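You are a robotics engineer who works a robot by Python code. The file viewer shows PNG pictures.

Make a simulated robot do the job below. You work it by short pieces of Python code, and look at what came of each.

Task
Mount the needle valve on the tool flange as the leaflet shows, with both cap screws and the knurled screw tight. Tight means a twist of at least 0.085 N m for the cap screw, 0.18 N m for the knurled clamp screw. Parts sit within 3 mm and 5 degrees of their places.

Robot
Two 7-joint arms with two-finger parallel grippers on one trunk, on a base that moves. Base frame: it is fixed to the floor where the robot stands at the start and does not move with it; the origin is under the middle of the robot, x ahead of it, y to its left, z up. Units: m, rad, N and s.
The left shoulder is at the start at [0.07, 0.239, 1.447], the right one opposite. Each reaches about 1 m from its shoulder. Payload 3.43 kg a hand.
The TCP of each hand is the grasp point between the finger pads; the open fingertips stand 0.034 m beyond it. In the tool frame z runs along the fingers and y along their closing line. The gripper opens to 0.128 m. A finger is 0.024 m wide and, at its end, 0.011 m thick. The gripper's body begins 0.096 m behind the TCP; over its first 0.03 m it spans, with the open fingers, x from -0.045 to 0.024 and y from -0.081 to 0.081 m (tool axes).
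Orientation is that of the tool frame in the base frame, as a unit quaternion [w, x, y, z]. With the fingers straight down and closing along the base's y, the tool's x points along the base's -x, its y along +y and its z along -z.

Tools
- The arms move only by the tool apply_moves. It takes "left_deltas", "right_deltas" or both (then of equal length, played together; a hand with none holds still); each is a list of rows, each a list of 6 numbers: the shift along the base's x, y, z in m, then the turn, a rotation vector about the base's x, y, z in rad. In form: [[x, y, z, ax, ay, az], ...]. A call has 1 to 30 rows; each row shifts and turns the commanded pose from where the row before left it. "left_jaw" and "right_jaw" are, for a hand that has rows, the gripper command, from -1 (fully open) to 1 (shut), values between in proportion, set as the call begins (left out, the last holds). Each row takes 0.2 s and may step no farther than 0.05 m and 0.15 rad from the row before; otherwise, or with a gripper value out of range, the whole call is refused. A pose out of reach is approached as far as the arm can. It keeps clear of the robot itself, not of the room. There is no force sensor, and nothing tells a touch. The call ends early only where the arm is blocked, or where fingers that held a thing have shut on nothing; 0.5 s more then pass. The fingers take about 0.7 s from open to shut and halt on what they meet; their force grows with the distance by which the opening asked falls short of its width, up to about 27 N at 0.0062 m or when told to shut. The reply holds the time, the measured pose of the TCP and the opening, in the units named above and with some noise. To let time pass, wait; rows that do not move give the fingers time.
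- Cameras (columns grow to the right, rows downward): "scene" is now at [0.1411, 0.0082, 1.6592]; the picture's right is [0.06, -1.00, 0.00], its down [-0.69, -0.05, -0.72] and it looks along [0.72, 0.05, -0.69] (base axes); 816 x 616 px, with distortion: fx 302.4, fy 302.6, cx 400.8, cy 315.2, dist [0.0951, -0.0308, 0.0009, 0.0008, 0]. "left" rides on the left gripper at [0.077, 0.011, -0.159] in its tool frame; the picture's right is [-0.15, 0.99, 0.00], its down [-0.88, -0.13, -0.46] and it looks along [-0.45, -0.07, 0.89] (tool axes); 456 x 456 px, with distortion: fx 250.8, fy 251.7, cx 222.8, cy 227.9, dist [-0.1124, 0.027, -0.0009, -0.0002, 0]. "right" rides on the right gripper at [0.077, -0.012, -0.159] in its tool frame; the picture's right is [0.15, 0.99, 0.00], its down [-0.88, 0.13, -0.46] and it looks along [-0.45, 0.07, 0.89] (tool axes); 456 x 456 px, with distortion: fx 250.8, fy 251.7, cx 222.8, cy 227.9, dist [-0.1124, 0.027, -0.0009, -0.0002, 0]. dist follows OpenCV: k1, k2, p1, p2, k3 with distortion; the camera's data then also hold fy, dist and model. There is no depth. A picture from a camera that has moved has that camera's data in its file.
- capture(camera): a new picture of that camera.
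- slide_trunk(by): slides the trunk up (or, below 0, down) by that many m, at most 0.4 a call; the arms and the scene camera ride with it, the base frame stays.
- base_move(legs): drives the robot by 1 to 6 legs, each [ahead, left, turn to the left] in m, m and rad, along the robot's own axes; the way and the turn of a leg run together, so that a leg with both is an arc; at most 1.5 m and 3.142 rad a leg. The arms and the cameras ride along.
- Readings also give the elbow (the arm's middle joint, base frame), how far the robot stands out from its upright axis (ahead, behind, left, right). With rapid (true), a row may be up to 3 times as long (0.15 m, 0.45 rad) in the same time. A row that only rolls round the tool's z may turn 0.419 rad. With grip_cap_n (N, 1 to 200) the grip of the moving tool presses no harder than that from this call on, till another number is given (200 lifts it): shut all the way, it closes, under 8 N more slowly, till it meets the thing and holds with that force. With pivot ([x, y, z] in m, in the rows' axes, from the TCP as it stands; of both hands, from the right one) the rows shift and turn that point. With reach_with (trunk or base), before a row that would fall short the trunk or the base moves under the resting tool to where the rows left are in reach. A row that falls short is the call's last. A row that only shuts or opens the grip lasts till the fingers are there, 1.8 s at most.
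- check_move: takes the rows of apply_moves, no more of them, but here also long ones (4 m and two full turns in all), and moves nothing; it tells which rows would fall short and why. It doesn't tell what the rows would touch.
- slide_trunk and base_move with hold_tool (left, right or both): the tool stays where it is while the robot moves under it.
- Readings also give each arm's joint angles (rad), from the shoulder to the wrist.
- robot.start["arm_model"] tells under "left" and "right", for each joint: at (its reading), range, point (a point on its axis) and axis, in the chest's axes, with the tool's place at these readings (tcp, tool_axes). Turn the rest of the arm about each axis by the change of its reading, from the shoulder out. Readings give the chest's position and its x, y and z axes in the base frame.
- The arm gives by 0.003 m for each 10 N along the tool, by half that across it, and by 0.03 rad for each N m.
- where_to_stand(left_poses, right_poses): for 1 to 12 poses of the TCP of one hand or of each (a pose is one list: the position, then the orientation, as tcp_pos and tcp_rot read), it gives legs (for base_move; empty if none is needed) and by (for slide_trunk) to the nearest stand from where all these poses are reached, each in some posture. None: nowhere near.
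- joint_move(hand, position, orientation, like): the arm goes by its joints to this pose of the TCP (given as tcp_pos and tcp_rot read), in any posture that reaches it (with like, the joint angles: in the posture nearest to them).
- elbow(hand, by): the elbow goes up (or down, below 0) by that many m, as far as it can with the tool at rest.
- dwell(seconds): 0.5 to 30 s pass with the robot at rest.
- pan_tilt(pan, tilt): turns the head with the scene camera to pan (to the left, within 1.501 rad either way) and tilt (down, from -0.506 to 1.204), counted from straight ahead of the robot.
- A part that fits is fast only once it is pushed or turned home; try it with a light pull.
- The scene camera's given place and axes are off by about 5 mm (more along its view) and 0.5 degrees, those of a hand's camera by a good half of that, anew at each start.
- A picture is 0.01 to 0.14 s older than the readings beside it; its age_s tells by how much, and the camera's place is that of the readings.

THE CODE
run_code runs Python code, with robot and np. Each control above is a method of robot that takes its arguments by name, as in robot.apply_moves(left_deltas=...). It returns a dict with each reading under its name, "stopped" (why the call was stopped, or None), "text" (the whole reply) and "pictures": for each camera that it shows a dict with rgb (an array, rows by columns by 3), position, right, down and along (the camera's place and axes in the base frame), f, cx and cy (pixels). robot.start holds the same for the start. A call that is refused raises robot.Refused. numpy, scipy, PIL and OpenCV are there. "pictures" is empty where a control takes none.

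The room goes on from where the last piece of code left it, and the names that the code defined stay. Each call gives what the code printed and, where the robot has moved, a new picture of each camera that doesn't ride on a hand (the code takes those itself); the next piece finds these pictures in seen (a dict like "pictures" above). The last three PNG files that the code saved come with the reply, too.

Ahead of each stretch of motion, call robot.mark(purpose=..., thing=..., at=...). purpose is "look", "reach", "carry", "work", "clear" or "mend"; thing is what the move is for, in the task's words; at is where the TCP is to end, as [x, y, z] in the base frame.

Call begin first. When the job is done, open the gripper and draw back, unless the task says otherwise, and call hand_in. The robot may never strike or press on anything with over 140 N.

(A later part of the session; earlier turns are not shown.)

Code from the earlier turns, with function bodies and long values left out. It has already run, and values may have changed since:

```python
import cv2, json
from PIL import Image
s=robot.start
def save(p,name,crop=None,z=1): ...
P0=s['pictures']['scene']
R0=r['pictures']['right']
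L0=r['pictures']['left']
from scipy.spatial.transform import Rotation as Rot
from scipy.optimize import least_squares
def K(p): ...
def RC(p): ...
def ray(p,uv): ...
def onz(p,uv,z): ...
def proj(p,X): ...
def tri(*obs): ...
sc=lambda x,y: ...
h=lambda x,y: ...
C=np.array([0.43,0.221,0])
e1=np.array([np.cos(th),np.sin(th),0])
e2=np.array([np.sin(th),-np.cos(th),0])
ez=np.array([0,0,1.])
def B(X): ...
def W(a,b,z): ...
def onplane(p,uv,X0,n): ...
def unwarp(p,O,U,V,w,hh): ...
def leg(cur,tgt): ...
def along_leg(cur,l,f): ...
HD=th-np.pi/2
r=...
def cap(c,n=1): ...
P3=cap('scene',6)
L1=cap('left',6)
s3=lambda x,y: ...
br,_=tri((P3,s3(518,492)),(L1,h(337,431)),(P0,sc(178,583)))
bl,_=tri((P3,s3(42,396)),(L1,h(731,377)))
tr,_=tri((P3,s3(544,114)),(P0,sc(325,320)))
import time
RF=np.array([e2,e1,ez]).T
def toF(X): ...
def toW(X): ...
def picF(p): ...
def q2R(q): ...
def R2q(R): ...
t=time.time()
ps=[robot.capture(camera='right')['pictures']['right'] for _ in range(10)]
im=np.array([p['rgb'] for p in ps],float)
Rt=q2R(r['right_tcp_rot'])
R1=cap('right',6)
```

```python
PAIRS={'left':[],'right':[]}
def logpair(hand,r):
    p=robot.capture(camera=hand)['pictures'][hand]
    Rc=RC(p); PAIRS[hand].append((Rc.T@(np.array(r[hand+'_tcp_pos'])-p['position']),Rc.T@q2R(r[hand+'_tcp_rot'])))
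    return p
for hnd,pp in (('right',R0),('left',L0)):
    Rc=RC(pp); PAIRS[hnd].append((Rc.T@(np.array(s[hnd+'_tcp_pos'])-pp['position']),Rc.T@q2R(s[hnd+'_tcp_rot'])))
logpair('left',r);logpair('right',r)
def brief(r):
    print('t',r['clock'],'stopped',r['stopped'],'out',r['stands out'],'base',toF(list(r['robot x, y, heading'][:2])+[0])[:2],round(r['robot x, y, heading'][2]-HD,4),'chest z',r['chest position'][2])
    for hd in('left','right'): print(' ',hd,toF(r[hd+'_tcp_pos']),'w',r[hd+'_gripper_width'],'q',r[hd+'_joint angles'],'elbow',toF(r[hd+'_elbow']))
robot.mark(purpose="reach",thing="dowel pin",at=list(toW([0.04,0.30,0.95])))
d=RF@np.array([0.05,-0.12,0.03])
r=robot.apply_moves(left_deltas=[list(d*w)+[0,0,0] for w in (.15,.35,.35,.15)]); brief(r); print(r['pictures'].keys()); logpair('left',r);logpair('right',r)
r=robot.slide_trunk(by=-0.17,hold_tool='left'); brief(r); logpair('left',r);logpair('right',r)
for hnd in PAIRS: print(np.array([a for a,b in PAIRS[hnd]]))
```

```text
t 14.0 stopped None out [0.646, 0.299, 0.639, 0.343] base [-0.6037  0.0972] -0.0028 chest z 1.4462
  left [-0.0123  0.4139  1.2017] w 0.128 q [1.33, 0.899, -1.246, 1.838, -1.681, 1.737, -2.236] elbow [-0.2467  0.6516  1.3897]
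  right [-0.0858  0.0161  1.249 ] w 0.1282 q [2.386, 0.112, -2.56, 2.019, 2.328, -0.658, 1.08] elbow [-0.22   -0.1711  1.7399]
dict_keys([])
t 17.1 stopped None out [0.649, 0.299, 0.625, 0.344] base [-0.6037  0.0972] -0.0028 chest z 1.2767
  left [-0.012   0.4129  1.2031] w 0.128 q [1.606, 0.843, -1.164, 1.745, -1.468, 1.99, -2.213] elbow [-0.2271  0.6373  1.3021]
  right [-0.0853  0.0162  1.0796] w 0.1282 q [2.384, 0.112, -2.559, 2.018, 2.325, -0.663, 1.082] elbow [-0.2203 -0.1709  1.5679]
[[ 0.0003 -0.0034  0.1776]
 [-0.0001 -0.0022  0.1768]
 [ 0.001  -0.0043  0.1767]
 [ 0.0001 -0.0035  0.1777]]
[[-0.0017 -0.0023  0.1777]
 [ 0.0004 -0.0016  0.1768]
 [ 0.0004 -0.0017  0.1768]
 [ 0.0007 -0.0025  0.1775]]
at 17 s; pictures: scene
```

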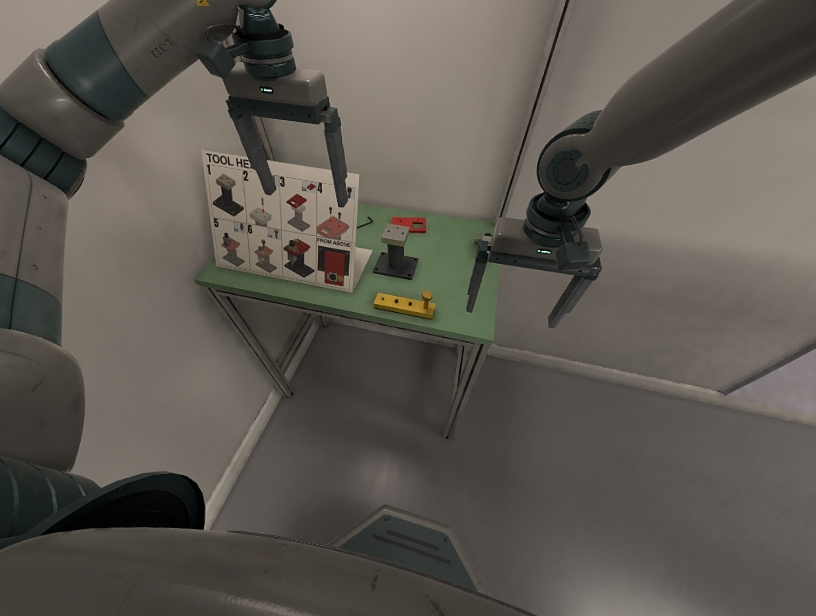

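```python
def cap(c,n=8):
    ps=[robot.capture(camera=c)['pictures'][c] for _ in range(n)]
    p=dict(ps[-1]); p['img']=np.mean([q['rgb'] for q in ps],0).astype(np.float32); p['rgb']=p['img'].round().astype(np.uint8)
    p['spread']=np.ptp([q['position'] for q in ps],axis=0); p['cam']=c
    return picF(p)
for n in ('P0','P1','P2','P3','R0','R1','L0','L1'): globals()[n]=picF(globals()[n])
P4=cap('scene'); R2=cap('right'); L2=cap('left')
print(R1['position'],R2['position'],R1['along'],R2['along'])
save(P4,'a.png',(195,140,445,330),5)
save(R2,'r.png',z=2); save(L2,'l.png',z=2)
```

```text
[-0.1635  0.0044  1.4073] [-0.1628  0.0041  1.2389] [ 0.4489  0.0652 -0.8911] [ 0.4492  0.0654 -0.891 ]
at 17 s; pictures: a.png, r.png, l.png
```

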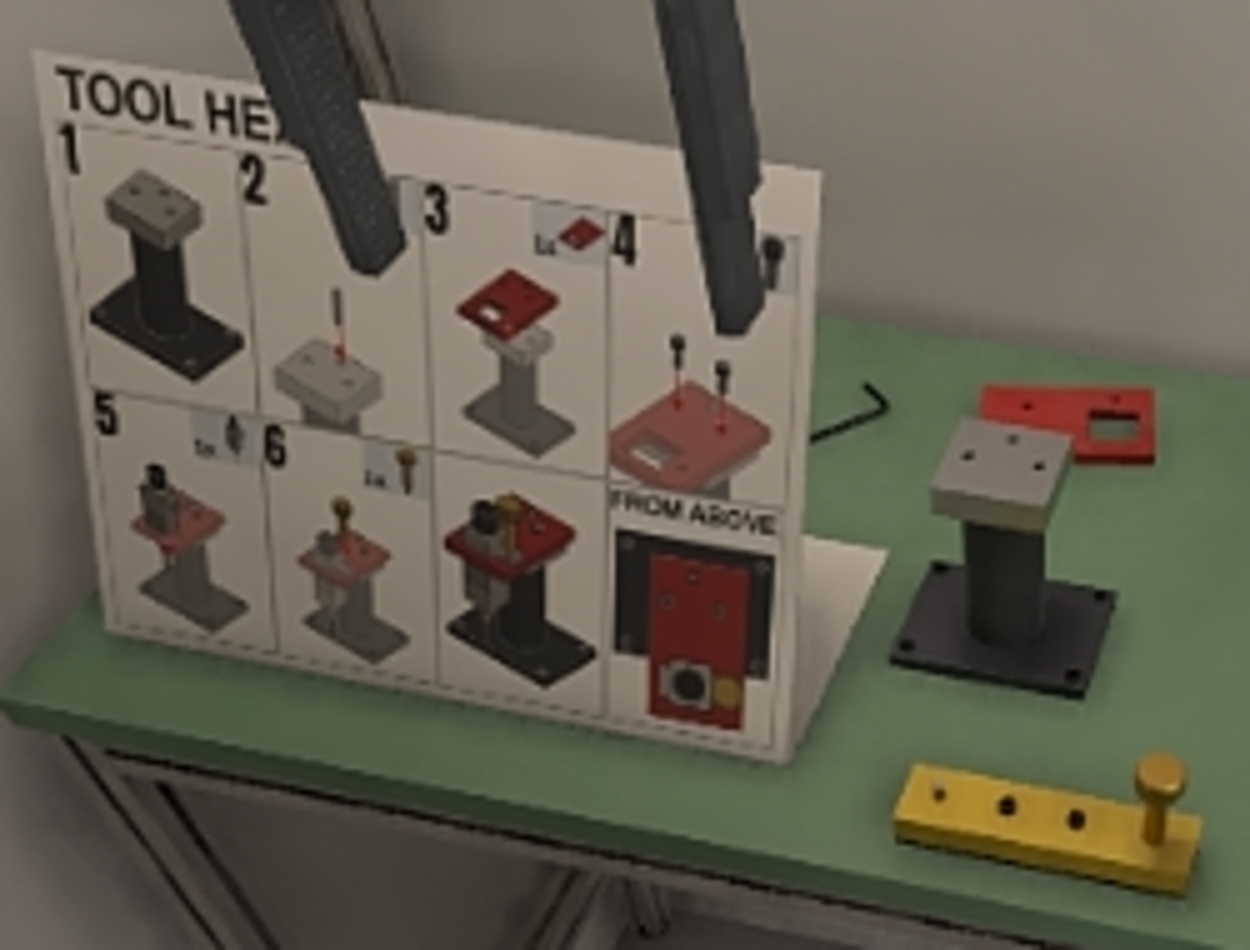

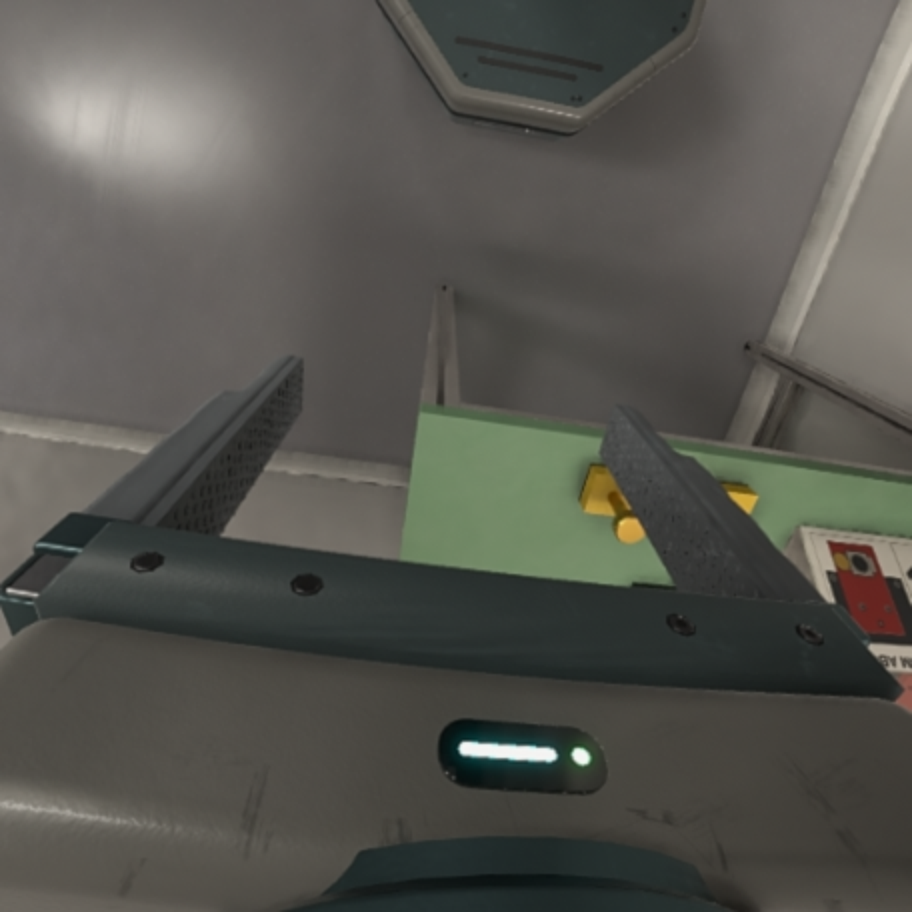

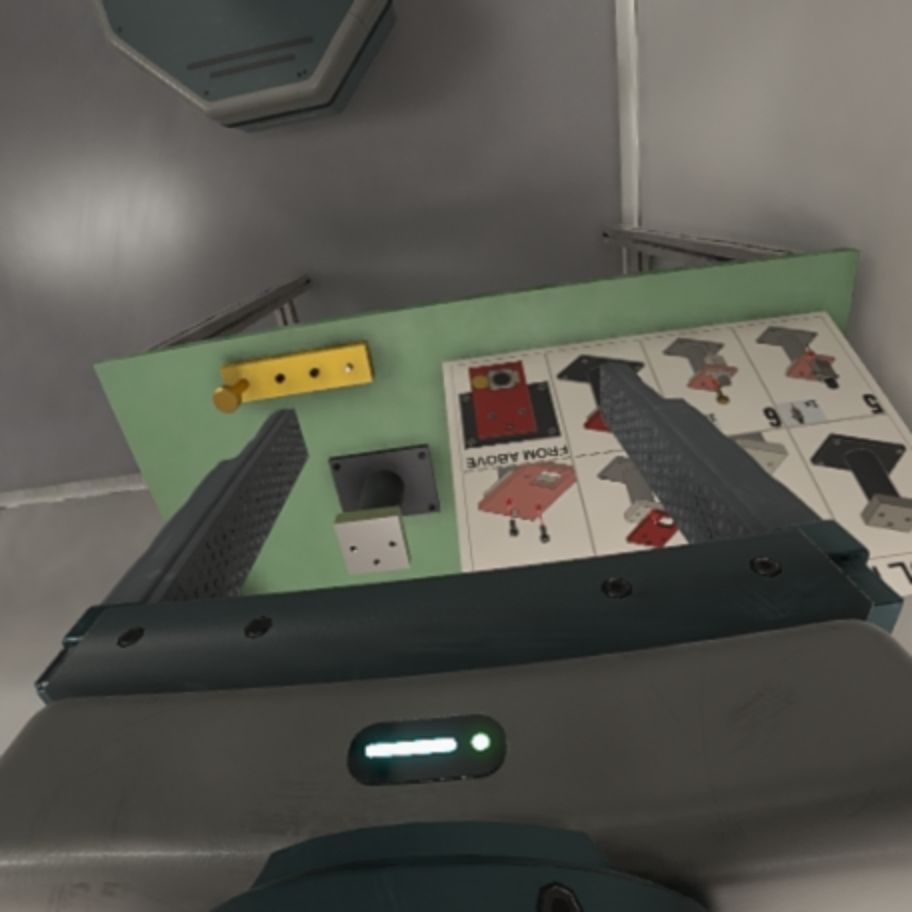

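```python
tg=list(toW([-0.315,0.195,0])[:2])+[HD]
r=robot.base_move(legs=[leg(r['robot x, y, heading'],tg)]); brief(r); a=logpair('left',r);b=logpair('right',r)
r=robot.pan_tilt(pan=0.1,tilt=1.0); brief(r); a2=logpair('left',r);b2=logpair('right',r)
print(a['position'],a2['position'],b['position'],b2['position'],b['along'],b2['along'])
P5=cap('scene'); R3=cap('right'); L3=cap('left')
save(P5,'a.png',(280,200,560,430),4)
save(R3,'r.png',z=2); save(L3,'l.png',z=2)
```

```text
t 19.3 stopped None out [0.65, 0.299, 0.626, 0.343] base [-0.3197  0.1955] 0.0002 chest z 1.2766
  left [0.2721 0.5131 1.2022] w 0.128 q [1.607, 0.845, -1.162, 1.752, -1.464, 1.991, -2.206] elbow [0.054  0.7381 1.3012]
  right [0.1979 0.1148 1.0778] w 0.1282 q [2.388, 0.113, -2.56, 2.026, 2.323, -0.656, 1.086] elbow [ 0.0675 -0.0755  1.5702]
t 20.4 stopped None out [0.649, 0.299, 0.625, 0.344] base [-0.3202  0.1952] 0.0002 chest z 1.2768
  left [0.2705 0.5126 1.202 ] w 0.128 q [1.606, 0.843, -1.164, 1.745, -1.468, 1.99, -2.213] elbow [0.0554 0.7358 1.3026]
  right [0.1956 0.1147 1.079 ] w 0.1282 q [2.382, 0.112, -2.56, 2.018, 2.323, -0.66, 1.082] elbow [ 0.0646 -0.0737  1.5725]
[0.9888 0.2021 1.3632] [0.988  0.2039 1.3609] [0.5672 0.1376 1.2388] [0.5669 0.1392 1.2383] [ 0.2073 -0.4023 -0.8917] [ 0.207  -0.4047 -0.8907]
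at 20 s; pictures: scene, a.png, r.png, l.png
```

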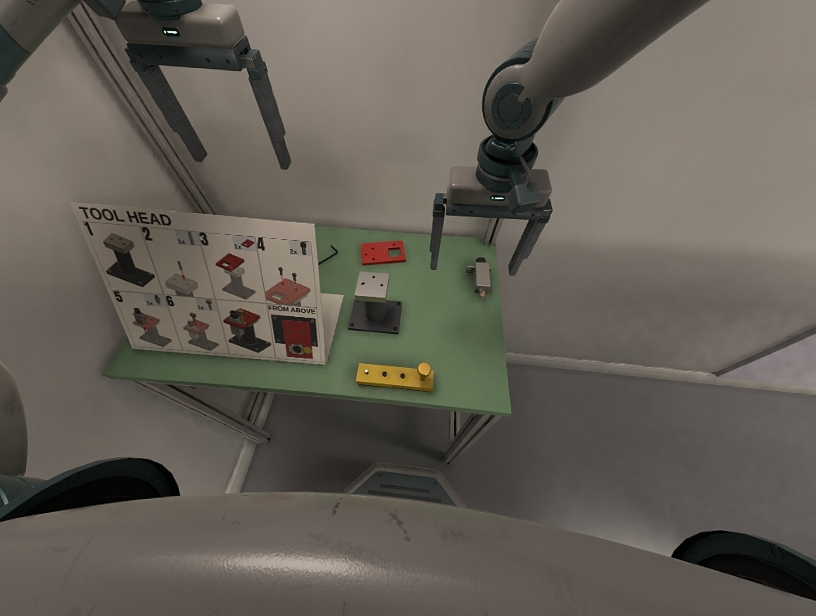

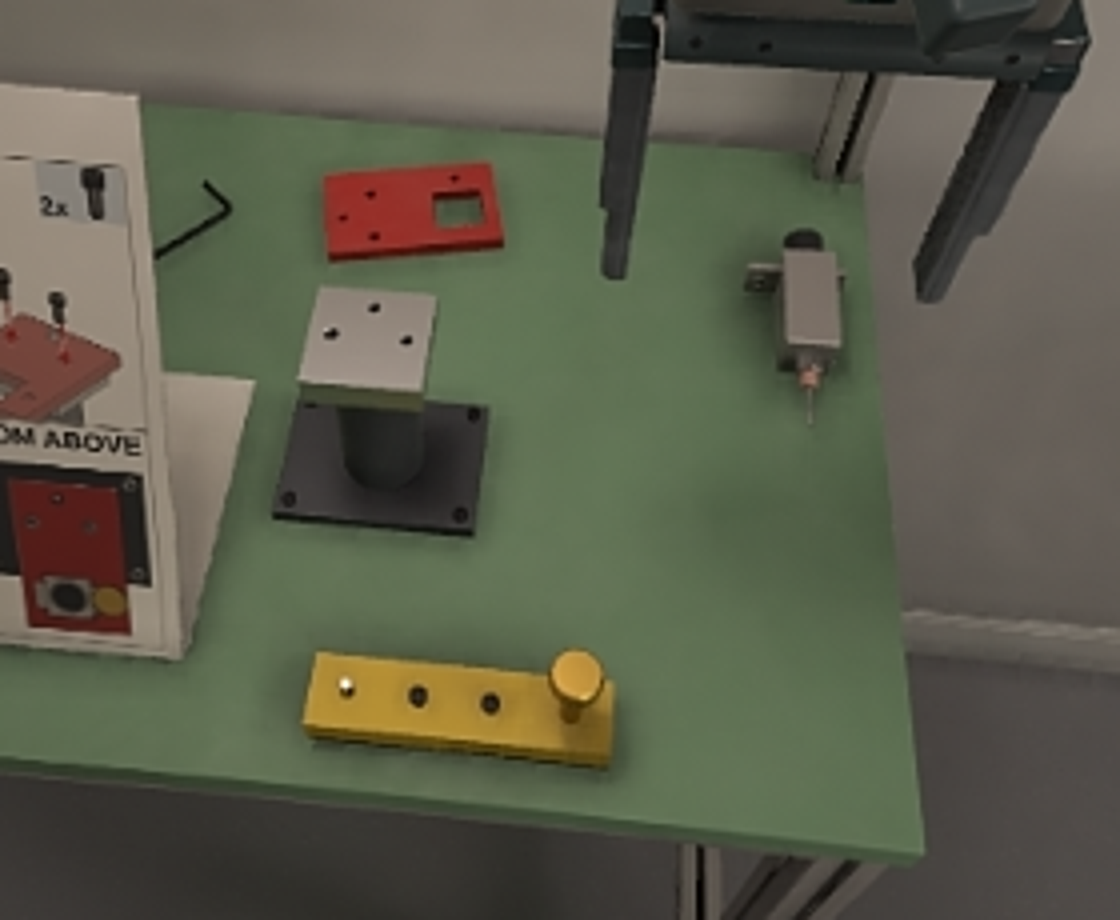

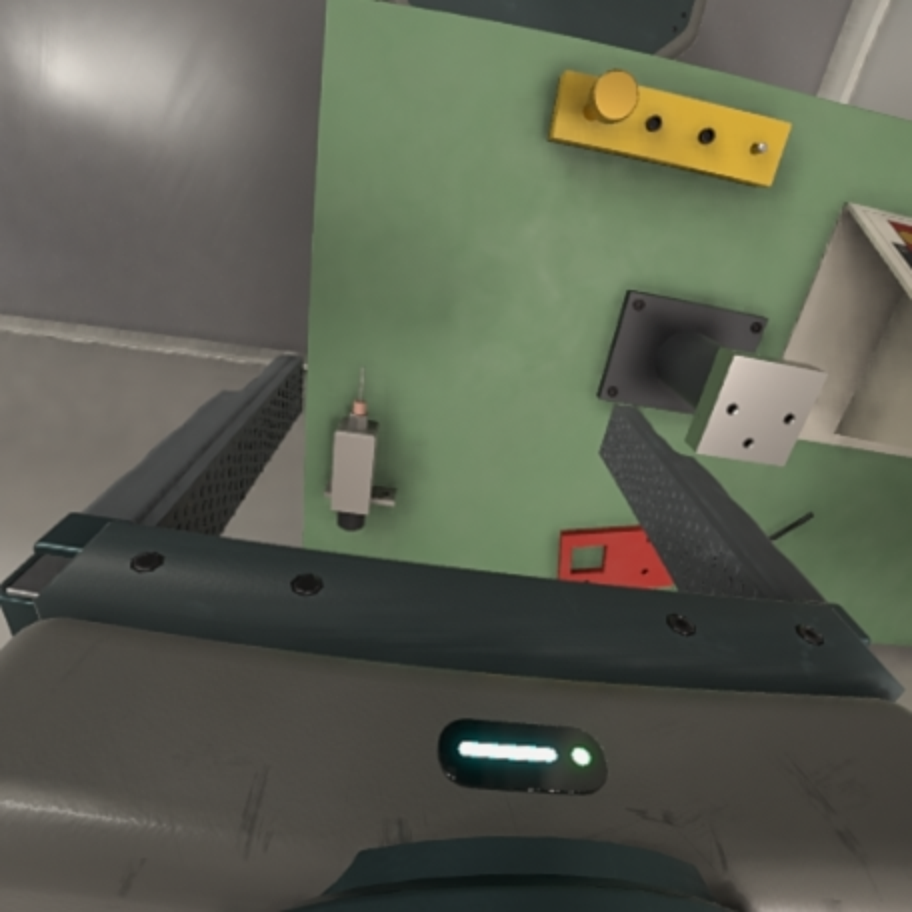

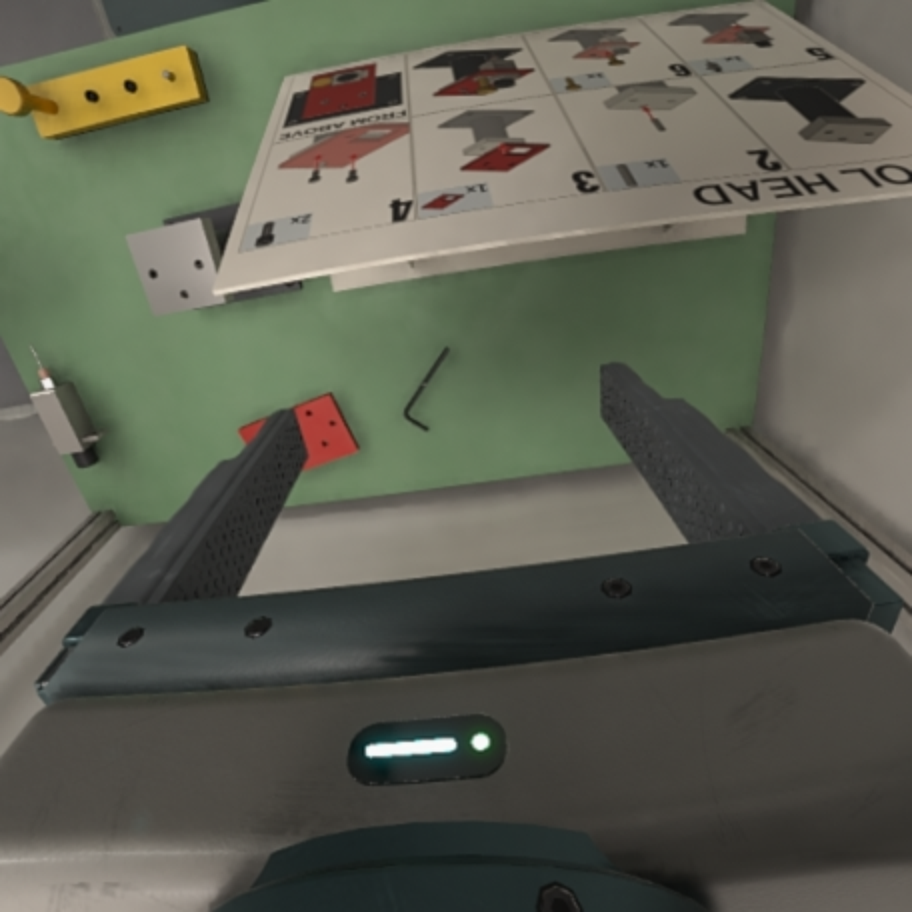

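```python
def mount(hand):
    t=np.mean([a for a,b in PAIRS[hand]],0); R=Rot.from_matrix(np.array([b for a,b in PAIRS[hand]])).mean().as_matrix()
    return t,R   # tcp in the given camera frame
def toolpose(p,hand):
    t,R=mount(hand); Rc=RC(p); return p['position']+Rc@t,Rc@R
def view(p,box,z,pts=(),lines=(),gamma=1.0,name=None):
    x0,y0,x1,y1=[int(v) for v in box]
    img=p['img'] if 'img' in p else p['rgb'].astype(np.float32)
    M=np.array([[1/z,0,x0-.5+.5/z],[0,1/z,y0-.5+.5/z]])
    o=cv2.warpAffine(img,M,(int((x1-x0)*z),int((y1-y0)*z)),flags=cv2.INTER_CUBIC|cv2.WARP_INVERSE_MAP)
    o=(255*(np.clip(o,0,255)/255)**gamma).astype(np.uint8).copy()
    f=lambda uv:(int(round(((uv[0]-x0+.5)*z-.5)*16)),int(round(((uv[1]-y0+.5)*z-.5)*16)))
    for uv in pts: cv2.circle(o,f(uv),24,(0,255,255),-1,cv2.LINE_AA,4)
    for L in lines:
        for a,b in zip(L[:-1],L[1:]): cv2.line(o,f(a),f(b),(0,255,255),1,cv2.LINE_AA,4)
    if name: Image.fromarray(o).save(name)
    return o
def tile(ims,name,cols=None):
    cols=cols or len(ims); H=max(i.shape[0] for i in ims)+4; Wd=max(i.shape[1] for i in ims)+4
    o=np.full((H*((len(ims)+cols-1)//cols),Wd*cols,3),255,np.uint8)
    for k,i in enumerate(ims): o[k//cols*H:k//cols*H+i.shape[0],k%cols*Wd:k%cols*Wd+i.shape[1]]=i
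    Image.fromarray(o).save(name)
def fingerlines(w):
    L=[]
    for sg in(1,-1):
        L.append(np.array([[.012,sg*w/2,-.06],[.012,sg*w/2,.034],[-.012,sg*w/2,.034],[-.012,sg*w/2,-.06]]))
        L.append(np.array([[.012,sg*w/2,.034],[.012,sg*(w/2+.011),.034]]))
    return [np.concatenate([np.linspace(a,b,6) for a,b in zip(l[:-1],l[1:])]) for l in L]
ims=[]
for hand,p in(('right',R3),('left',L3)):
    T,Rm=toolpose(p,hand); t,R=mount(hand); print(hand,T,-R.T@t,'\n',R.T)
    ls=[proj(p,T+l@Rm.T) for l in fingerlines(.128)]
    ims+= [view(p,(70,165,170,305),4,lines=ls,gamma=.7),view(p,(285,165,385,305),4,lines=ls,gamma=.7)]
tile(ims,'a.png')
s5=lambda x,y:(280+x/4-.375,200+y/4-.375)
O={}
for n,a,b,c in [('pin',(346,684),(762,148),(166,75)),('s1',(418,695),(707,136),(130,87)),('s2',(490,703),(654,123),(92,96)),('kn',(577,674),(617,96),(8,97)),
  ('hp',(374,308),(748,443),(184,294)),('hl',(331,333),(789,419),(199,264)),('hr',(406,340),(732,409),(153,274)),
  ('f_fl',(300,384),(824,372),(200,221)),('f_fr',(423,393),(734,355),(127,234)),('f_br',(438,296),(695,453),(156,315)),('t_fl',(303,724),(791,124),(187,46)),('t_bl',(316,653),(772,185),(203,98))]:
    O[n],e=tri((P5,s5(*a)),(R3,h(*b)),(L3,h(*c))); print(n,O[n],e)
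```

```text
right [0.1981 0.1151 1.0791] [ 0.0771 -0.0113 -0.1591] 
 [[ 0.1469 -0.8805 -0.4508]
 [ 0.9892  0.131   0.0664]
 [ 0.0006 -0.4557  0.8902]]
left [0.2708 0.5125 1.2014] [ 0.0769  0.0109 -0.1594] 
 [[-0.1457 -0.8806 -0.4509]
 [ 0.9893 -0.1295 -0.0667]
 [ 0.0003 -0.4558  0.8901]]
pin [0.0474 0.3033 0.8671] [[-0.3, -1.6], [-2.3, -0.3], [0.2, -2.2]]
s1 [0.0476 0.2656 0.8611] [[-0.5, -1.6], [-2.6, -0.1], [0.1, -2.4]]
s2 [0.0471 0.2277 0.8601] [[-0.8, -1.4], [-2.7, -0.1], [-0.0, -2.1]]
kn [0.0479 0.1857 0.9082] [[-1.3, -1.5], [-3.8, 0.3], [-0.6, -2.6]]
hp [0.2216 0.3087 0.9639] [[-0.7, -0.7], [-1.7, -0.2], [-0.3, -0.9]]
hl [0.2019 0.3286 0.9642] [[-0.7, -0.7], [-1.7, -0.1], [-0.3, -1.0]]
hr [0.2021 0.2887 0.9636] [[-0.8, -0.8], [-1.9, -0.0], [-0.3, -1.1]]
f_fl [0.1707 0.3392 0.9614] [[-0.4, -1.2], [-2.4, 0.2], [-0.0, -2.2]]
f_fr [0.1702 0.2768 0.9617] [[-1.4, -0.9], [-2.7, -0.5], [-0.8, -0.9]]
f_br [0.2342 0.277  0.9621] [[-1.4, -0.5], [-2.0, -0.4], [-0.8, -0.3]]
t_fl [0.0273 0.3239 0.8566] [[-0.3, -1.5], [-2.5, -0.1], [0.2, -2.3]]
t_bl [0.067  0.3251 0.8565] [[-0.7, -1.3], [-2.7, 0.4], [-0.2, -2.3]]
at 20 s; pictures: a.png
```

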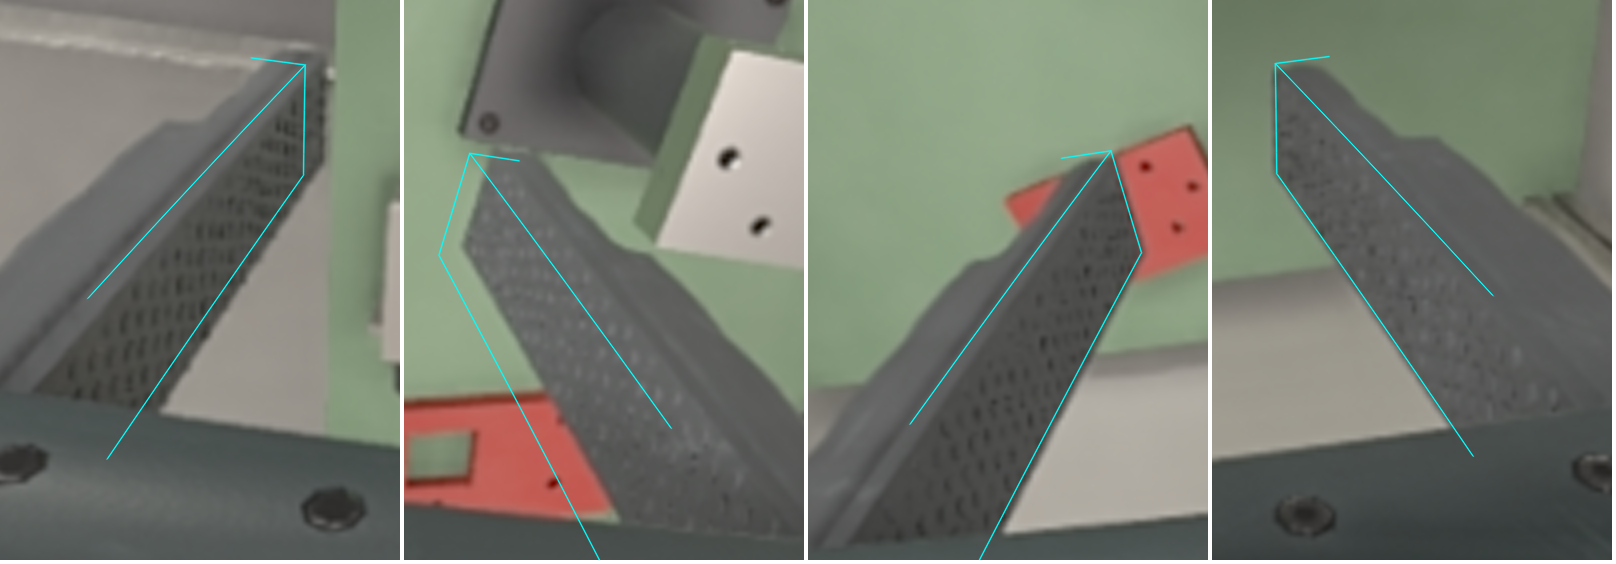

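```python
RD=np.diag([-1.,1,-1])
def Rz(deg): return Rot.from_euler('z',deg,degrees=True).as_matrix()
def Rx(deg): return Rot.from_euler('x',deg,degrees=True).as_matrix()
def Ry(deg): return Rot.from_euler('y',deg,degrees=True).as_matrix()
def down(yaw): return Rz(yaw)@RD
def rv(R): return Rot.from_matrix(R).as_rotvec()
def ex(v): return Rot.from_rotvec(v).as_matrix()
def pose(hand): return toolpose(picF(robot.capture(camera=hand)['pictures'][hand]),hand)
def jaw(w): return float(np.clip(1-2*w/0.128,-1,1))
def path(start,wps,v=0.04,w=0.13,nmin=1,n=None):
    P=[np.array(start[0],float)];Rs=[start[1]]
    for a,b in wps: P.append(np.array(a,float) if a is not None else P[-1]); Rs.append(b if b is not None else Rs[-1])
    L=[max(np.linalg.norm(P[i+1]-P[i])/v,np.linalg.norm(rv(Rs[i+1]@Rs[i].T))/w,1e-6) for i in range(len(P)-1)]
    S=np.r_[0,np.cumsum(L)]
    if n is None: n=max(nmin,int(np.ceil(S[-1]+(1.2 if S[-1]>1 else 0))))
    wt=np.ones(n)
    if n>2: wt[0]=wt[-1]=0.4
    ss=np.cumsum(wt)/wt.sum()*S[-1]; out=[]
    for x in ss:
        i=min(np.searchsorted(S,x-1e-9)-1,len(L)-1); i=max(i,0); f=(x-S[i])/L[i]
        out.append((P[i]+f*(P[i+1]-P[i]),ex(f*rv(Rs[i+1]@Rs[i].T))@Rs[i]))
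    return out
def rows(start,pts):
    o=[];p0,R0_=start
    for p,R in pts:
        o.append([float(x) for x in np.r_[RF@(p-p0),RF@rv(R@R0_.T)]]); p0,R0_=p,R
    return o
CMD={}
def tilt_yaw(R): return np.degrees(np.array([R[0,2],R[1,2]])),np.degrees(np.arctan2(-R[1,0],-R[0,0]))
def report(hand,r):
    p=picF(logpair(hand,r)); T,Rm=toolpose(p,hand); c=CMD.get(hand,(T,Rm))
    print(f"{hand} t={r['clock']} stop={r['stopped']} T={T} err_mm={np.round((T-c[0])*1e3,2)} rot_mrad={np.round(rv(Rm@c[1].T)*1e3,1)} w={r[hand+'_gripper_width']} q={r[hand+'_joint angles']} elb={np.round(toF(r[hand+'_elbow']),2)}")
    return T,Rm
def go(hand,wps,width=None,v=0.04,w=0.13,nmin=1,fresh=False,capn=None,check=False,quiet=False):
    global r
    st=pose(hand) if (fresh or hand not in CMD) else CMD[hand]
    pts=path(st,wps,v,w,nmin); rr=rows(st,pts)
    if check: print(robot.check_move(**{hand+'_deltas':rr})['text']); return
    for i in range(0,len(rr),30):
        kw={hand+'_deltas':rr[i:i+30]}
        if width is not None: kw[hand+'_jaw']=jaw(width)
        if capn: kw['grip_cap_n']=capn
        r=robot.apply_moves(**kw)
        if r['stopped']: print(r['text']); break
    CMD[hand]=pts[-1]
    o=report(hand,r)
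    if r['stopped']: CMD.pop(hand)
    return o
robot.mark(purpose="reach",thing="dowel pin",at=list(toW([0.047,0.303,0.892])))
go('right',[([0.14,0.22,1.04],down(35)),([0.075,0.29,0.99],down(75)),([0.047,0.303,0.892],down(90))],check=True)
go('right',[([0.14,0.22,1.04],down(35))],width=0.08); R4=cap('right'); R4['w']=r['right_gripper_width']
go('right',[([0.07,0.285,0.99],down(75))],width=0.03); R5=cap('right'); R5['w']=r['right_gripper_width']
save(R4,'a.png',z=2);save(R5,'b.png',z=2)
```

```text
every row is in reach
right t=22.9 stop=None T=[0.1383 0.22   1.0394] err_mm=[-1.7   0.   -0.56] rot_mrad=[ 1.3  2.  -4.4] w=0.0795 q=[2.136, 0.068, -2.201, 2.042, 1.925, -0.85, 1.051] elb=[ 0.12 -0.05  1.49]
right t=24.8 stop=None T=[0.0684 0.2831 0.9916] err_mm=[-1.63 -1.85  1.59] rot_mrad=[-2.7  4.3 -4.8] w=0.0296 q=[2.025, -0.113, -2.122, 2.07, 1.756, -0.852, 0.682] elb=[0.14 0.03 1.45]
at 25 s; pictures: scene, a.png, b.png
```

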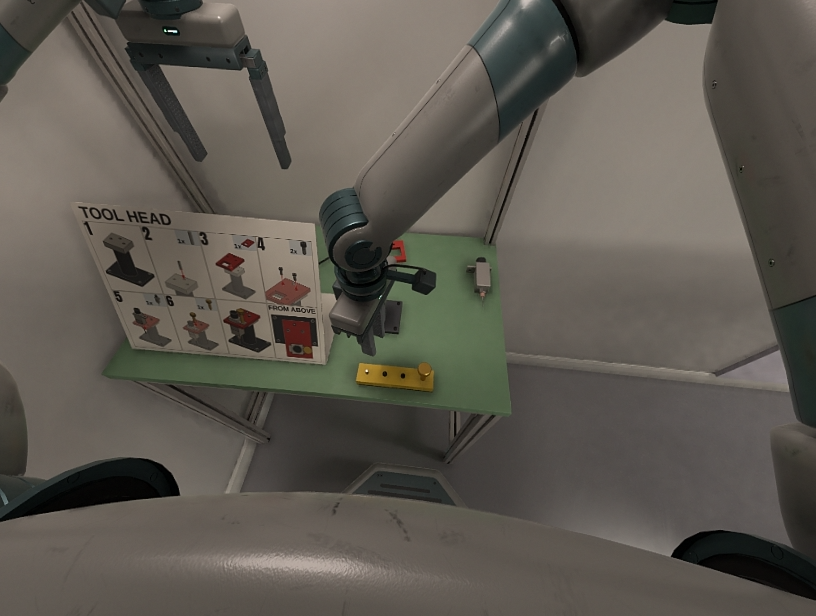

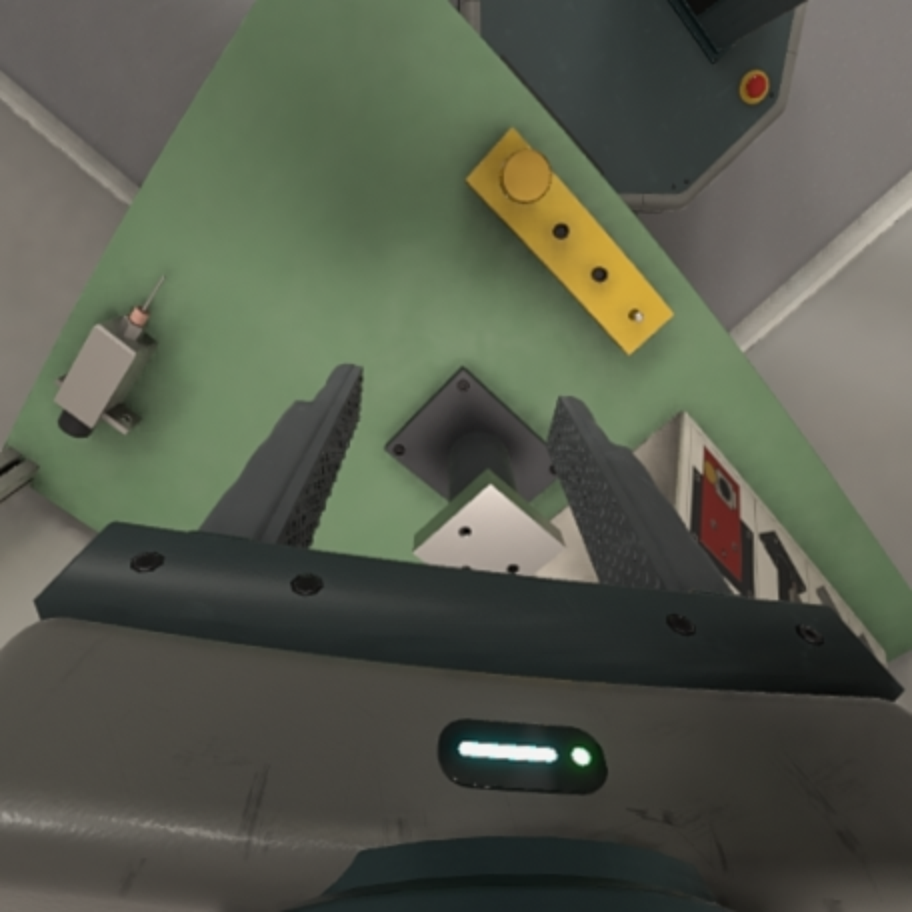

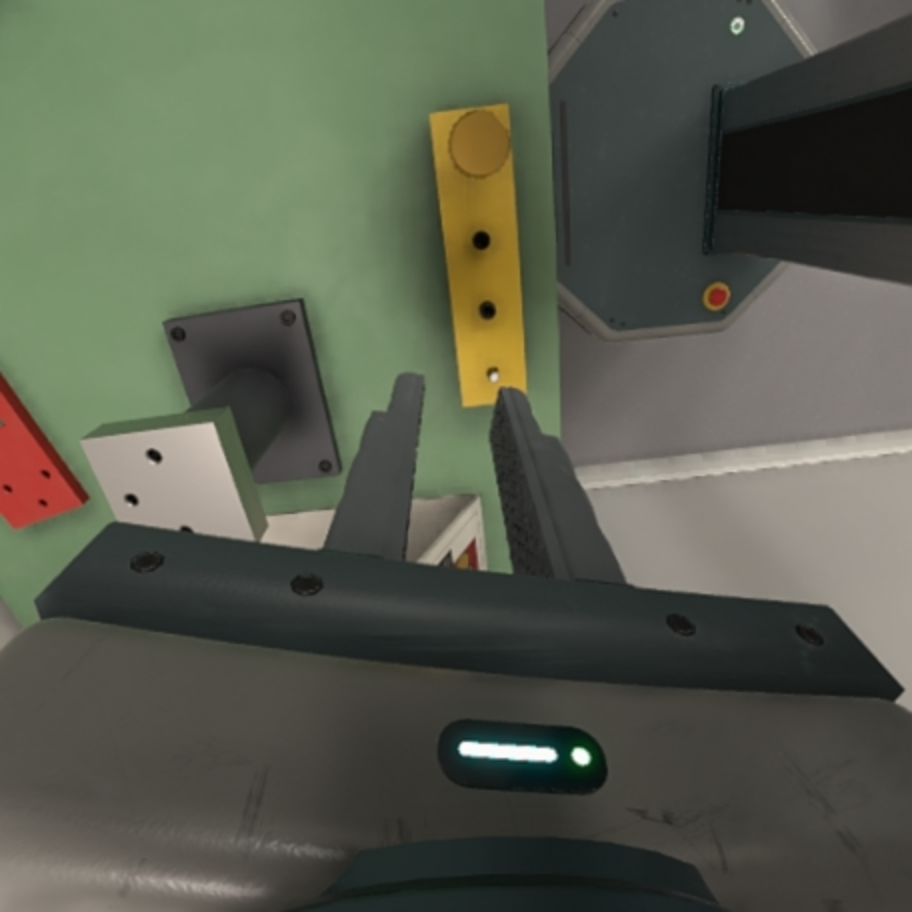

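```python
from scipy.ndimage import map_coordinates
def ex(v):
    t=np.sqrt(v[0]**2+v[1]**2+v[2]**2)
    Kx=np.array([[0,-v[2],v[1]],[v[2],0,-v[0]],[-v[1],v[0],0]])
    if t<1e-9: return np.eye(3)+Kx
    return np.eye(3)+np.sin(t)/t*Kx+(1-np.cos(t))/t**2*Kx@Kx
G={}; SIG={}; MU={}
def par(n,v,sig=None): 
    G[n]=np.atleast_1d(np.array(v,float)); MU[n]=G[n].copy(); SIG[n]=np.broadcast_to(np.array(sig if sig is not None else 1.0,float),G[n].shape).copy()
for c in('left','right'): par('m_'+c,np.zeros(6),[.003]*3+[.006]*3)
par('m_scene',np.zeros(6),[.005,.005,.008]+[.01]*3)
V={}
def addview(n,p,cam,w=None,sig=(.0003,.0005)):
    p['name']=n;p['cam']=cam;p['Rc']=RC(p); V[n]=p; par('v_'+n,np.zeros(6),[sig[0]]*3+[sig[1]]*3)
    if 'img' not in p: p['img']=p['rgb'].astype(np.float32)
    if w is not None: p['w']=w
    return p
def campose(p,g=None):
    g=g or G; m=g['m_'+p['cam']]+g['v_'+p['name']]
    return p['position']+p['Rc']@m[:3],p['Rc']@ex(m[3:])
def pj_c(p,Xc):
    x=Xc[:,0]/Xc[:,2];y=Xc[:,1]/Xc[:,2];k1,k2,p1,p2,k3=p['dist'];r2=x*x+y*y;f=1+k1*r2+k2*r2*r2
    return np.stack([p['f']*(x*f+2*p1*x*y+p2*(r2+2*x*x))+p['cx'],p['fy']*(y*f+p1*(r2+2*y*y)+2*p2*x*y)+p['cy']],-1)
def pj(p,X,g=None):
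    o,R=campose(p,g); return pj_c(p,(np.atleast_2d(X)-o)@R)
MT={hd:mount(hd) for hd in PAIRS}
def toolcam(hand,g=None):  # true camera pose in tool frame
    g=g or G; t,R=MT[hand]; m=g['m_'+hand]; return R.T@(m[:3]-t),R.T@ex(m[3:])
def pjt(p,Xt,g=None):
    o,R=toolcam(p['cam'],g); return pj_c(p,(np.atleast_2d(Xt)-o)@R)
def toolof(p,g=None):
    o,R=campose(p,g); ot,Rt=toolcam(p['cam'],g); Rw=R@Rt.T; return o-Rw@ot,Rw
def cal(p):
    o,R=campose(p); q=dict(p); q['position']=o;q['right'],q['down'],q['along']=R.T; return q
def solve(free,resfun,loss='soft_l1',show=True):
    idx=np.cumsum([0]+[len(G[n]) for n in free])
    def un(x):
        g=dict(G)
        for i,n in enumerate(free): g[n]=x[idx[i]:idx[i+1]]
        return g
    mu=np.concatenate([MU[n] for n in free]); sg=np.concatenate([SIG[n] for n in free])
    def f(x):
        e=resfun(un(x))
        return np.r_[e,(x-mu)/sg]
    o=least_squares(f,np.concatenate([G[n] for n in free]),x_scale=1e-3,max_nfev=25,ftol=1e-5)
    G.update(un(o.x)); sd=np.sqrt(np.diag(np.linalg.inv(o.jac.T@o.jac)))
    if show:
        for i,n in enumerate(free): print(n,np.round(G[n]*1e3,2),'+-',np.round(sd[idx[i]:idx[i+1]]*1e3,2))
    return o
for n,w_ in dict(R0=.128,R1=.128,R2=.128,R3=.128,R4=.0795,R5=.0296).items(): addview(n,globals()[n],'right',w_)
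for n in('L0','L1','L2','L3'): addview(n,globals()[n],'left',.128)
for n in('P0','P1','P3','P4','P5'): addview(n,globals()[n],'scene')
par('tray',[.047,.245,.856,0,.02,.08],[.02,.02,.02,.05,.01,.01]); par('fl',[.202,.308,.962,0,.032,.032],[.02,.02,.02,.05,.01,.01]); par('bp',[.202,.308,.846,0,.045,.055],[.02,.02,.02,.05,.01,.01])
def corner(b,sx,sy,dz=0):
    c,s_=np.cos(b[3]),np.sin(b[3]); x,y=sx*b[4],sy*b[5]; return np.array([b[0]+c*x-s_*y,b[1]+s_*x+c*y,b[2]+dz])
obs=[('R3','tray',-1,1,h(791,124)),('R3','tray',1,1,h(772,185)),('R3','tray',-1,-1,h(566,70)),('R3','tray',1,-1,h(553,137)),('R3','fl',-1,1,h(824,372)),('R3','fl',-1,-1,h(734,355)),('R3','fl',1,-1,h(695,453)),('R3','fl',1,1,h(784,465)),('R3','bp',-1,-1,h(630,291)),('R3','bp',-1,1,h(768,318)),
('R4','tray',-1,1,h(674,314)),('R4','tray',1,1,h(630,354)),('R4','tray',-1,-1,h(513,127)),('R4','tray',1,-1,h(467,179)),('R4','fl',-1,-1,h(491,484)),('R4','fl',1,-1,h(414,551)),('R4','bp',-1,-1,h(464,368)),('R4','bp',1,-1,h(385,449)),
('R5','tray',1,1,h(463,407)),('R5','tray',-1,-1,h(508,103)),('R5','tray',1,-1,h(430,113)),('R5','fl',-1,-1,h(213,421)),('R5','fl',1,-1,h(81,440)),('R5','bp',-1,-1,h(301,299)),('R5','bp',1,-1,h(163,321)),('R5','bp',-1,1,h(339,474)),
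('L3','tray',-1,1,h(187,46)),('L3','tray',1,1,h(203,98)),('L3','fl',-1,1,h(200,221)),('L3','fl',-1,-1,h(127,234)),('L3','fl',1,-1,h(156,315)),
('L2','tray',-1,1,h(365,344)),('L2','tray',1,1,h(371,381)),('L2','fl',-1,1,h(399,517)),('L2','fl',-1,-1,h(335,524)),('L2','fl',1,-1,h(350,574)),('L2','fl',1,1,h(409,569)),('L2','bp',-1,1,h(428,446)),('L2','bp',-1,-1,h(330,459)),
('P5','tray',-1,1,s5(303,724)),('P5','tray',1,1,s5(316,653)),('P5','fl',-1,1,s5(300,384)),('P5','fl',-1,-1,s5(423,393)),('P5','fl',1,-1,s5(438,296)),('P5','fl',1,1,s5(320,287))]
rf=lambda g:np.concatenate([(pj(V[v],corner(g[o],a,b),g)[0]-uv)/0.4 for v,o,a,b,uv in obs])
o=solve(['m_right','m_left','m_scene','tray','fl','bp'],rf); print(np.round(rf(G)*.4,1))
```

```text
m_right [-8.5   1.7   2.39  3.2   3.47  2.69] +- [0.83 1.18 1.85 2.14 2.72 2.91]
m_left [ 1.7   4.04 -0.09  6.4  -2.48  2.17] +- [1.99 1.83 2.01 2.71 3.77 1.93]
m_scene [-1.21 -3.06  5.77 -1.09  1.5  -1.44] +- [3.81 3.79 3.08 5.78 5.95 4.03]
tray [ 48.27 242.03 854.34   0.52  19.99  80.73] +- [0.5  0.47 2.25 3.82 0.14 0.28]
fl [205.12 306.81 958.74   0.16  31.92  31.55] +- [0.9  0.8  2.13 4.17 0.17 0.2 ]
bp [204.59 307.13 840.41  -5.92  45.01  60.01] +- [1.   0.96 2.5  4.59 0.35 0.34]
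[ 0.5 -0.4 -0.5  0.1  0.7 -0.4  0.5 -0.5  0.9  0.2  0.6 -0.1  1.1 -0.7 -0.8 -0.3  0.5 -0.5 -0.4  0.2 -0.7  0.3 -0.8  0.6 -1.   0.3 -1.1  0.4 -1.
  0.2 -0.8  0.9 -0.7  0.4 -0.9  0.   0.7 -0.2  0.3  0.   0.3 -0.   0.5  0.   0.2 -0.7  0.   0.7  0.5 -0.   0.9 -0.1  0.4 -0.3 -0.7 -0.5  0.5 -0.7
  0.2  1.  -0.1  0.8  0.1  0.1  1.  -0.1 -0.8 -0.4 -0.4 -0.1 -0.1  0.2  0.2 -0.6  0.4  0.4 -0.7  0.4  0.   0.1  0.2  0.1  0.1 -0.5 -0.4 -0.2 -0.3
  0.3  0.5  0.1]
at 25 s; pictures: none, as the robot has not moved
```

```python
L4=addview('L4',cap('left'),'left',.128); P6=addview('P6',cap('scene'),'scene')
print(L3['position'],L4['position'],rv(L4['Rc']@L3['Rc'].T)*1e3)
print(P5['position'],P6['position'],rv(P6['Rc']@P5['Rc'].T)*1e3)
def gmask(p):
    H,Wd=p['img'].shape[:2]; m=np.zeros((H,Wd),np.uint8)
    if p['cam']=='scene': return m
    poly={'right':[(0,283),(35,254),(60,259),(230,282),(420,301),(456,338),(456,456),(0,456)],'left':[(0,340),(40,301),(230,284),(400,261),(422,257),(456,295),(456,456),(0,456)]}[p['cam']]
    cv2.fillPoly(m,[np.array(poly,np.int32)],1); w=p['w']
    for sg in(1,-1):
        for z0,z1,t0,t1 in((.034,.0,.011,.012),(.002,-.1,.018,.022)):
            X=np.array([[x,sg*(w/2+t),z] for x in(-.012,.012) for z,tt in((z0,t0),(z1,t1)) for t in(0,tt)])
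            cv2.fillConvexPoly(m,cv2.convexHull(pjt(p,X).round().astype(np.int32)),1)
    return cv2.dilate(m,np.ones((9,9),np.uint8))
def samp(img,uv): return np.stack([map_coordinates(img[...,c],[uv[...,1],uv[...,0]],order=3,mode='nearest',prefilter=False) for c in range(img.shape[2])],-1)
from scipy.ndimage import spline_filter
def coef(p):
    if 'coef' not in p: p['coef']=np.stack([spline_filter(p['img'][...,c].astype(float),3) for c in range(3)],-1)
    return p['coef']
def findedge(p,uv,nrm,rng=2.0,thr=8,mask=True,wts=None):
    ss=np.arange(-rng-1,rng+1.001,.125); pr=samp(coef(p),uv[:,None]+ss[None,:,None]*nrm[:,None])
    d=(pr[:,8:]-pr[:,:-8]); sc_=ss[4:-4]
    g=np.linalg.norm(d,axis=-1)/np.sqrt(3) if wts is None else np.maximum(d@np.array(wts),0)
    k=g[:,4:-4].argmax(1)+4; ok=(k>4)&(k<len(sc_)-5); i=np.arange(len(k)); pk=g[i,k]; ok&=pk>thr
    wgt=np.maximum(g-0.5*pk[:,None],0)*(np.abs(sc_[None]-sc_[k][:,None])<1.3); off=(wgt*sc_).sum(1)/np.maximum(wgt.sum(1),1e-9)
    e=uv+off[:,None]*nrm; H,Wd=p['img'].shape[:2]; ok&=(uv[:,0]>4)&(uv[:,0]<Wd-5)&(uv[:,1]>4)&(uv[:,1]<H-5)
    if mask:
        if 'mask' not in p: p['mask']=gmask(p)
        ok&=p['mask'][np.clip(e[:,1].round().astype(int),0,H-1),np.clip(e[:,0].round().astype(int),0,Wd-1)]==0
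    return e,ok
def seg(a,b,t): return a+t[:,None]*(b-a)
def boxedges(n,dz=0):
    cs=[(-1,-1),(-1,1),(1,1),(1,-1),(-1,-1)]
    return [(n+'_'+'flbr'[i],(lambda g,t,p,a=cs[i],b=cs[i+1]:seg(corner(g[n],*a,dz),corner(g[n],*b,dz),t))) for i in range(4)]
def measure(p,curves,rng=2.0,step=1.5,tool=False,mask=True,thr=8,margin=2.0,rej=0.5):
    out=[];P_=pjt if tool else pj
    for name,fn in curves:
        X=fn(G,np.linspace(0,1,20),p)
        if not tool:
            o,R=campose(p); Xc=(X-o)@R; vis=(Xc[:,2]>0.03)&(np.hypot(Xc[:,0],Xc[:,1])<1.6*Xc[:,2])
            if vis.sum()<2: continue
        Lp=np.linalg.norm(np.diff(P_(p,X),axis=0),axis=1); Lp=np.median(Lp)*19 if Lp.sum()>800 else Lp.sum()
        if Lp<2*margin+2: continue
        t=np.linspace(margin/Lp,1-margin/Lp,int(min(max((Lp-2*margin)/step,3),200)))
        X=fn(G,t,p); uv=P_(p,X); d=P_(p,fn(G,t+1e-4,p))-uv; d/=np.linalg.norm(d,axis=1)[:,None]; nrm=np.stack([-d[:,1],d[:,0]],-1)
        e,ok=findedge(p,uv,nrm,rng,thr,mask and not tool)
        if not tool:
            Xc=(X-o)@R; ok&=(Xc[:,2]>0.03)&(np.hypot(Xc[:,0],Xc[:,1])<1.6*Xc[:,2])
        if ok.sum()<3: continue
        off=((e-uv)*nrm).sum(1)
        if rej and ok.sum()>5:
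            k=ok&(np.abs(off-np.median(off[ok]))<1.0)
            for _ in range(2):
                if k.sum()<3: break
                c=np.polyfit(t[k],off[k],1); k=ok&(np.abs(off-np.polyval(c,t))<rej)
            ok=k
        if ok.sum()>=3: out.append(dict(p=p,name=name,fn=fn,t=t[ok],e=e[ok],n=nrm[ok],tool=tool,w=1.0))
    return out
def eres(m,g): return (((pjt if m['tool'] else pj)(m['p'],m['fn'](g,m['t'],m['p']),g)-m['e'])*m['n']).sum(1)
def edgefun(ms,s0=0.15): return lambda g:np.concatenate([eres(m,g)*m['w']/(s0*np.sqrt(1+len(m['t'])/4)) for m in ms])
def ereport(ms):
    cur=None;line=''
    for m in ms:
        if m['p']['name']!=cur: cur=m['p']['name']; line+='\n'+cur+': '
        e=eres(m,G); line+=f"{m['name']}({len(e)}) {e.mean():+.2f}/{e.std():.2f}  "
    print(line)
def overlay(p,ms,box,z,gamma=1.0,name=None,pts=True):
    mm=[m for m in ms if m['p'] is p]
    return view(p,box,z,pts=[e for m in mm for e in m['e']] if pts else [],lines=[] if pts else [(pjt if m['tool'] else pj)(p,m['fn'](G,np.linspace(0,1,25),p)) for m in mm],gamma=gamma,name=name)
for v in V: SIG['v_'+v][:]=[.0008]*3+[.002]*3
o=solve(['m_right','m_left','m_scene','tray','fl','bp']+['v_'+v for v in('R3','R4','R5','L2','L3','P5')],rf); print(np.round(rf(G)*.4,1))
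```

```text
[0.1942 0.5234 1.3609] [0.1939 0.523  1.3609] [ 0.3889  0.0711 -0.2434]
[-0.1918  0.2046  1.4706] [-0.192   0.2052  1.47  ] [-0.4815 -0.0203 -0.0598]
m_right [-5.15  0.04  0.79  1.76 -3.   -0.04] +- [1.32 1.44 2.04 2.84 3.5  3.73]
m_left [ 0.2   0.74 -1.06  3.28 -3.   -0.3 ] +- [2.27 2.02 2.17 3.37 4.26 3.59]
m_scene [-1.07 -2.19  7.36 -1.16  2.14 -3.83] +- [3.86 3.84 3.34 6.06 6.23 4.79]
tray [ 46.72 240.83 856.52  -0.47  19.81  80.19] +- [1.2  1.21 3.07 4.47 0.16 0.45]
fl [202.31 305.7  960.42   2.66  31.82  31.42] +- [1.55 1.45 2.63 4.8  0.22 0.23]
bp [202.61 305.92 842.05  -3.34  45.21  59.85] +- [1.73 1.62 3.3  5.13 0.42 0.44]
v_R3 [ 0.2  -0.37 -0.31  1.14 -0.84  0.48] +- [0.73 0.72 0.66 1.81 1.76 1.65]
v_R4 [-0.92  0.19 -0.16 -0.47 -1.48  0.16] +- [0.62 0.63 0.61 1.68 1.65 1.56]
v_R5 [ 0.35  0.18  0.52 -0.48  1.99 -0.65] +- [0.73 0.71 0.64 1.84 1.8  1.66]
v_L2 [-0.19 -0.02  0.39 -0.88 -0.13  1.07] +- [0.75 0.76 0.77 1.83 1.78 1.85]
v_L3 [ 0.21  0.07 -0.47  1.25 -0.21 -1.1 ] +- [0.76 0.76 0.77 1.84 1.85 1.83]
v_P5 [-0.03 -0.06  0.07 -0.05  0.09 -0.15] +- [0.8  0.8  0.8  1.97 1.98 1.97]
[ 0.3 -0.2 -0.7  0.2  0.   0.  -0.1 -0.2  0.8  0.3 -0.   0.   0.6 -0.4 -0.9  0.   0.1 -0.2 -0.3  0.3  0.2  0.   0.   0.2 -0.1  0.  -0.1  0.  -0.2
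 -0.3  0.   0.3  0.1 -0.1 -0.2 -0.2  0.2 -0.2 -0.1  0.1 -0.   0.  -0.1  0.3 -0.1 -0.5 -0.3  0.5 -0.  -0.   0.8 -0.3  0.4 -0.1 -0.8 -0.4  0.4 -0.9
  0.1  0.8 -0.2  0.6  0.   0.4  1.   0.2 -0.8 -0.4 -0.3 -0.1 -0.   0.1  0.2 -0.7  0.5  0.3 -0.6  0.3  0.   0.1  0.3  0.1  0.  -0.5 -0.4 -0.1 -0.3
  0.3  0.4  0.1]
at 25 s; pictures: none, as the robot has not moved
```

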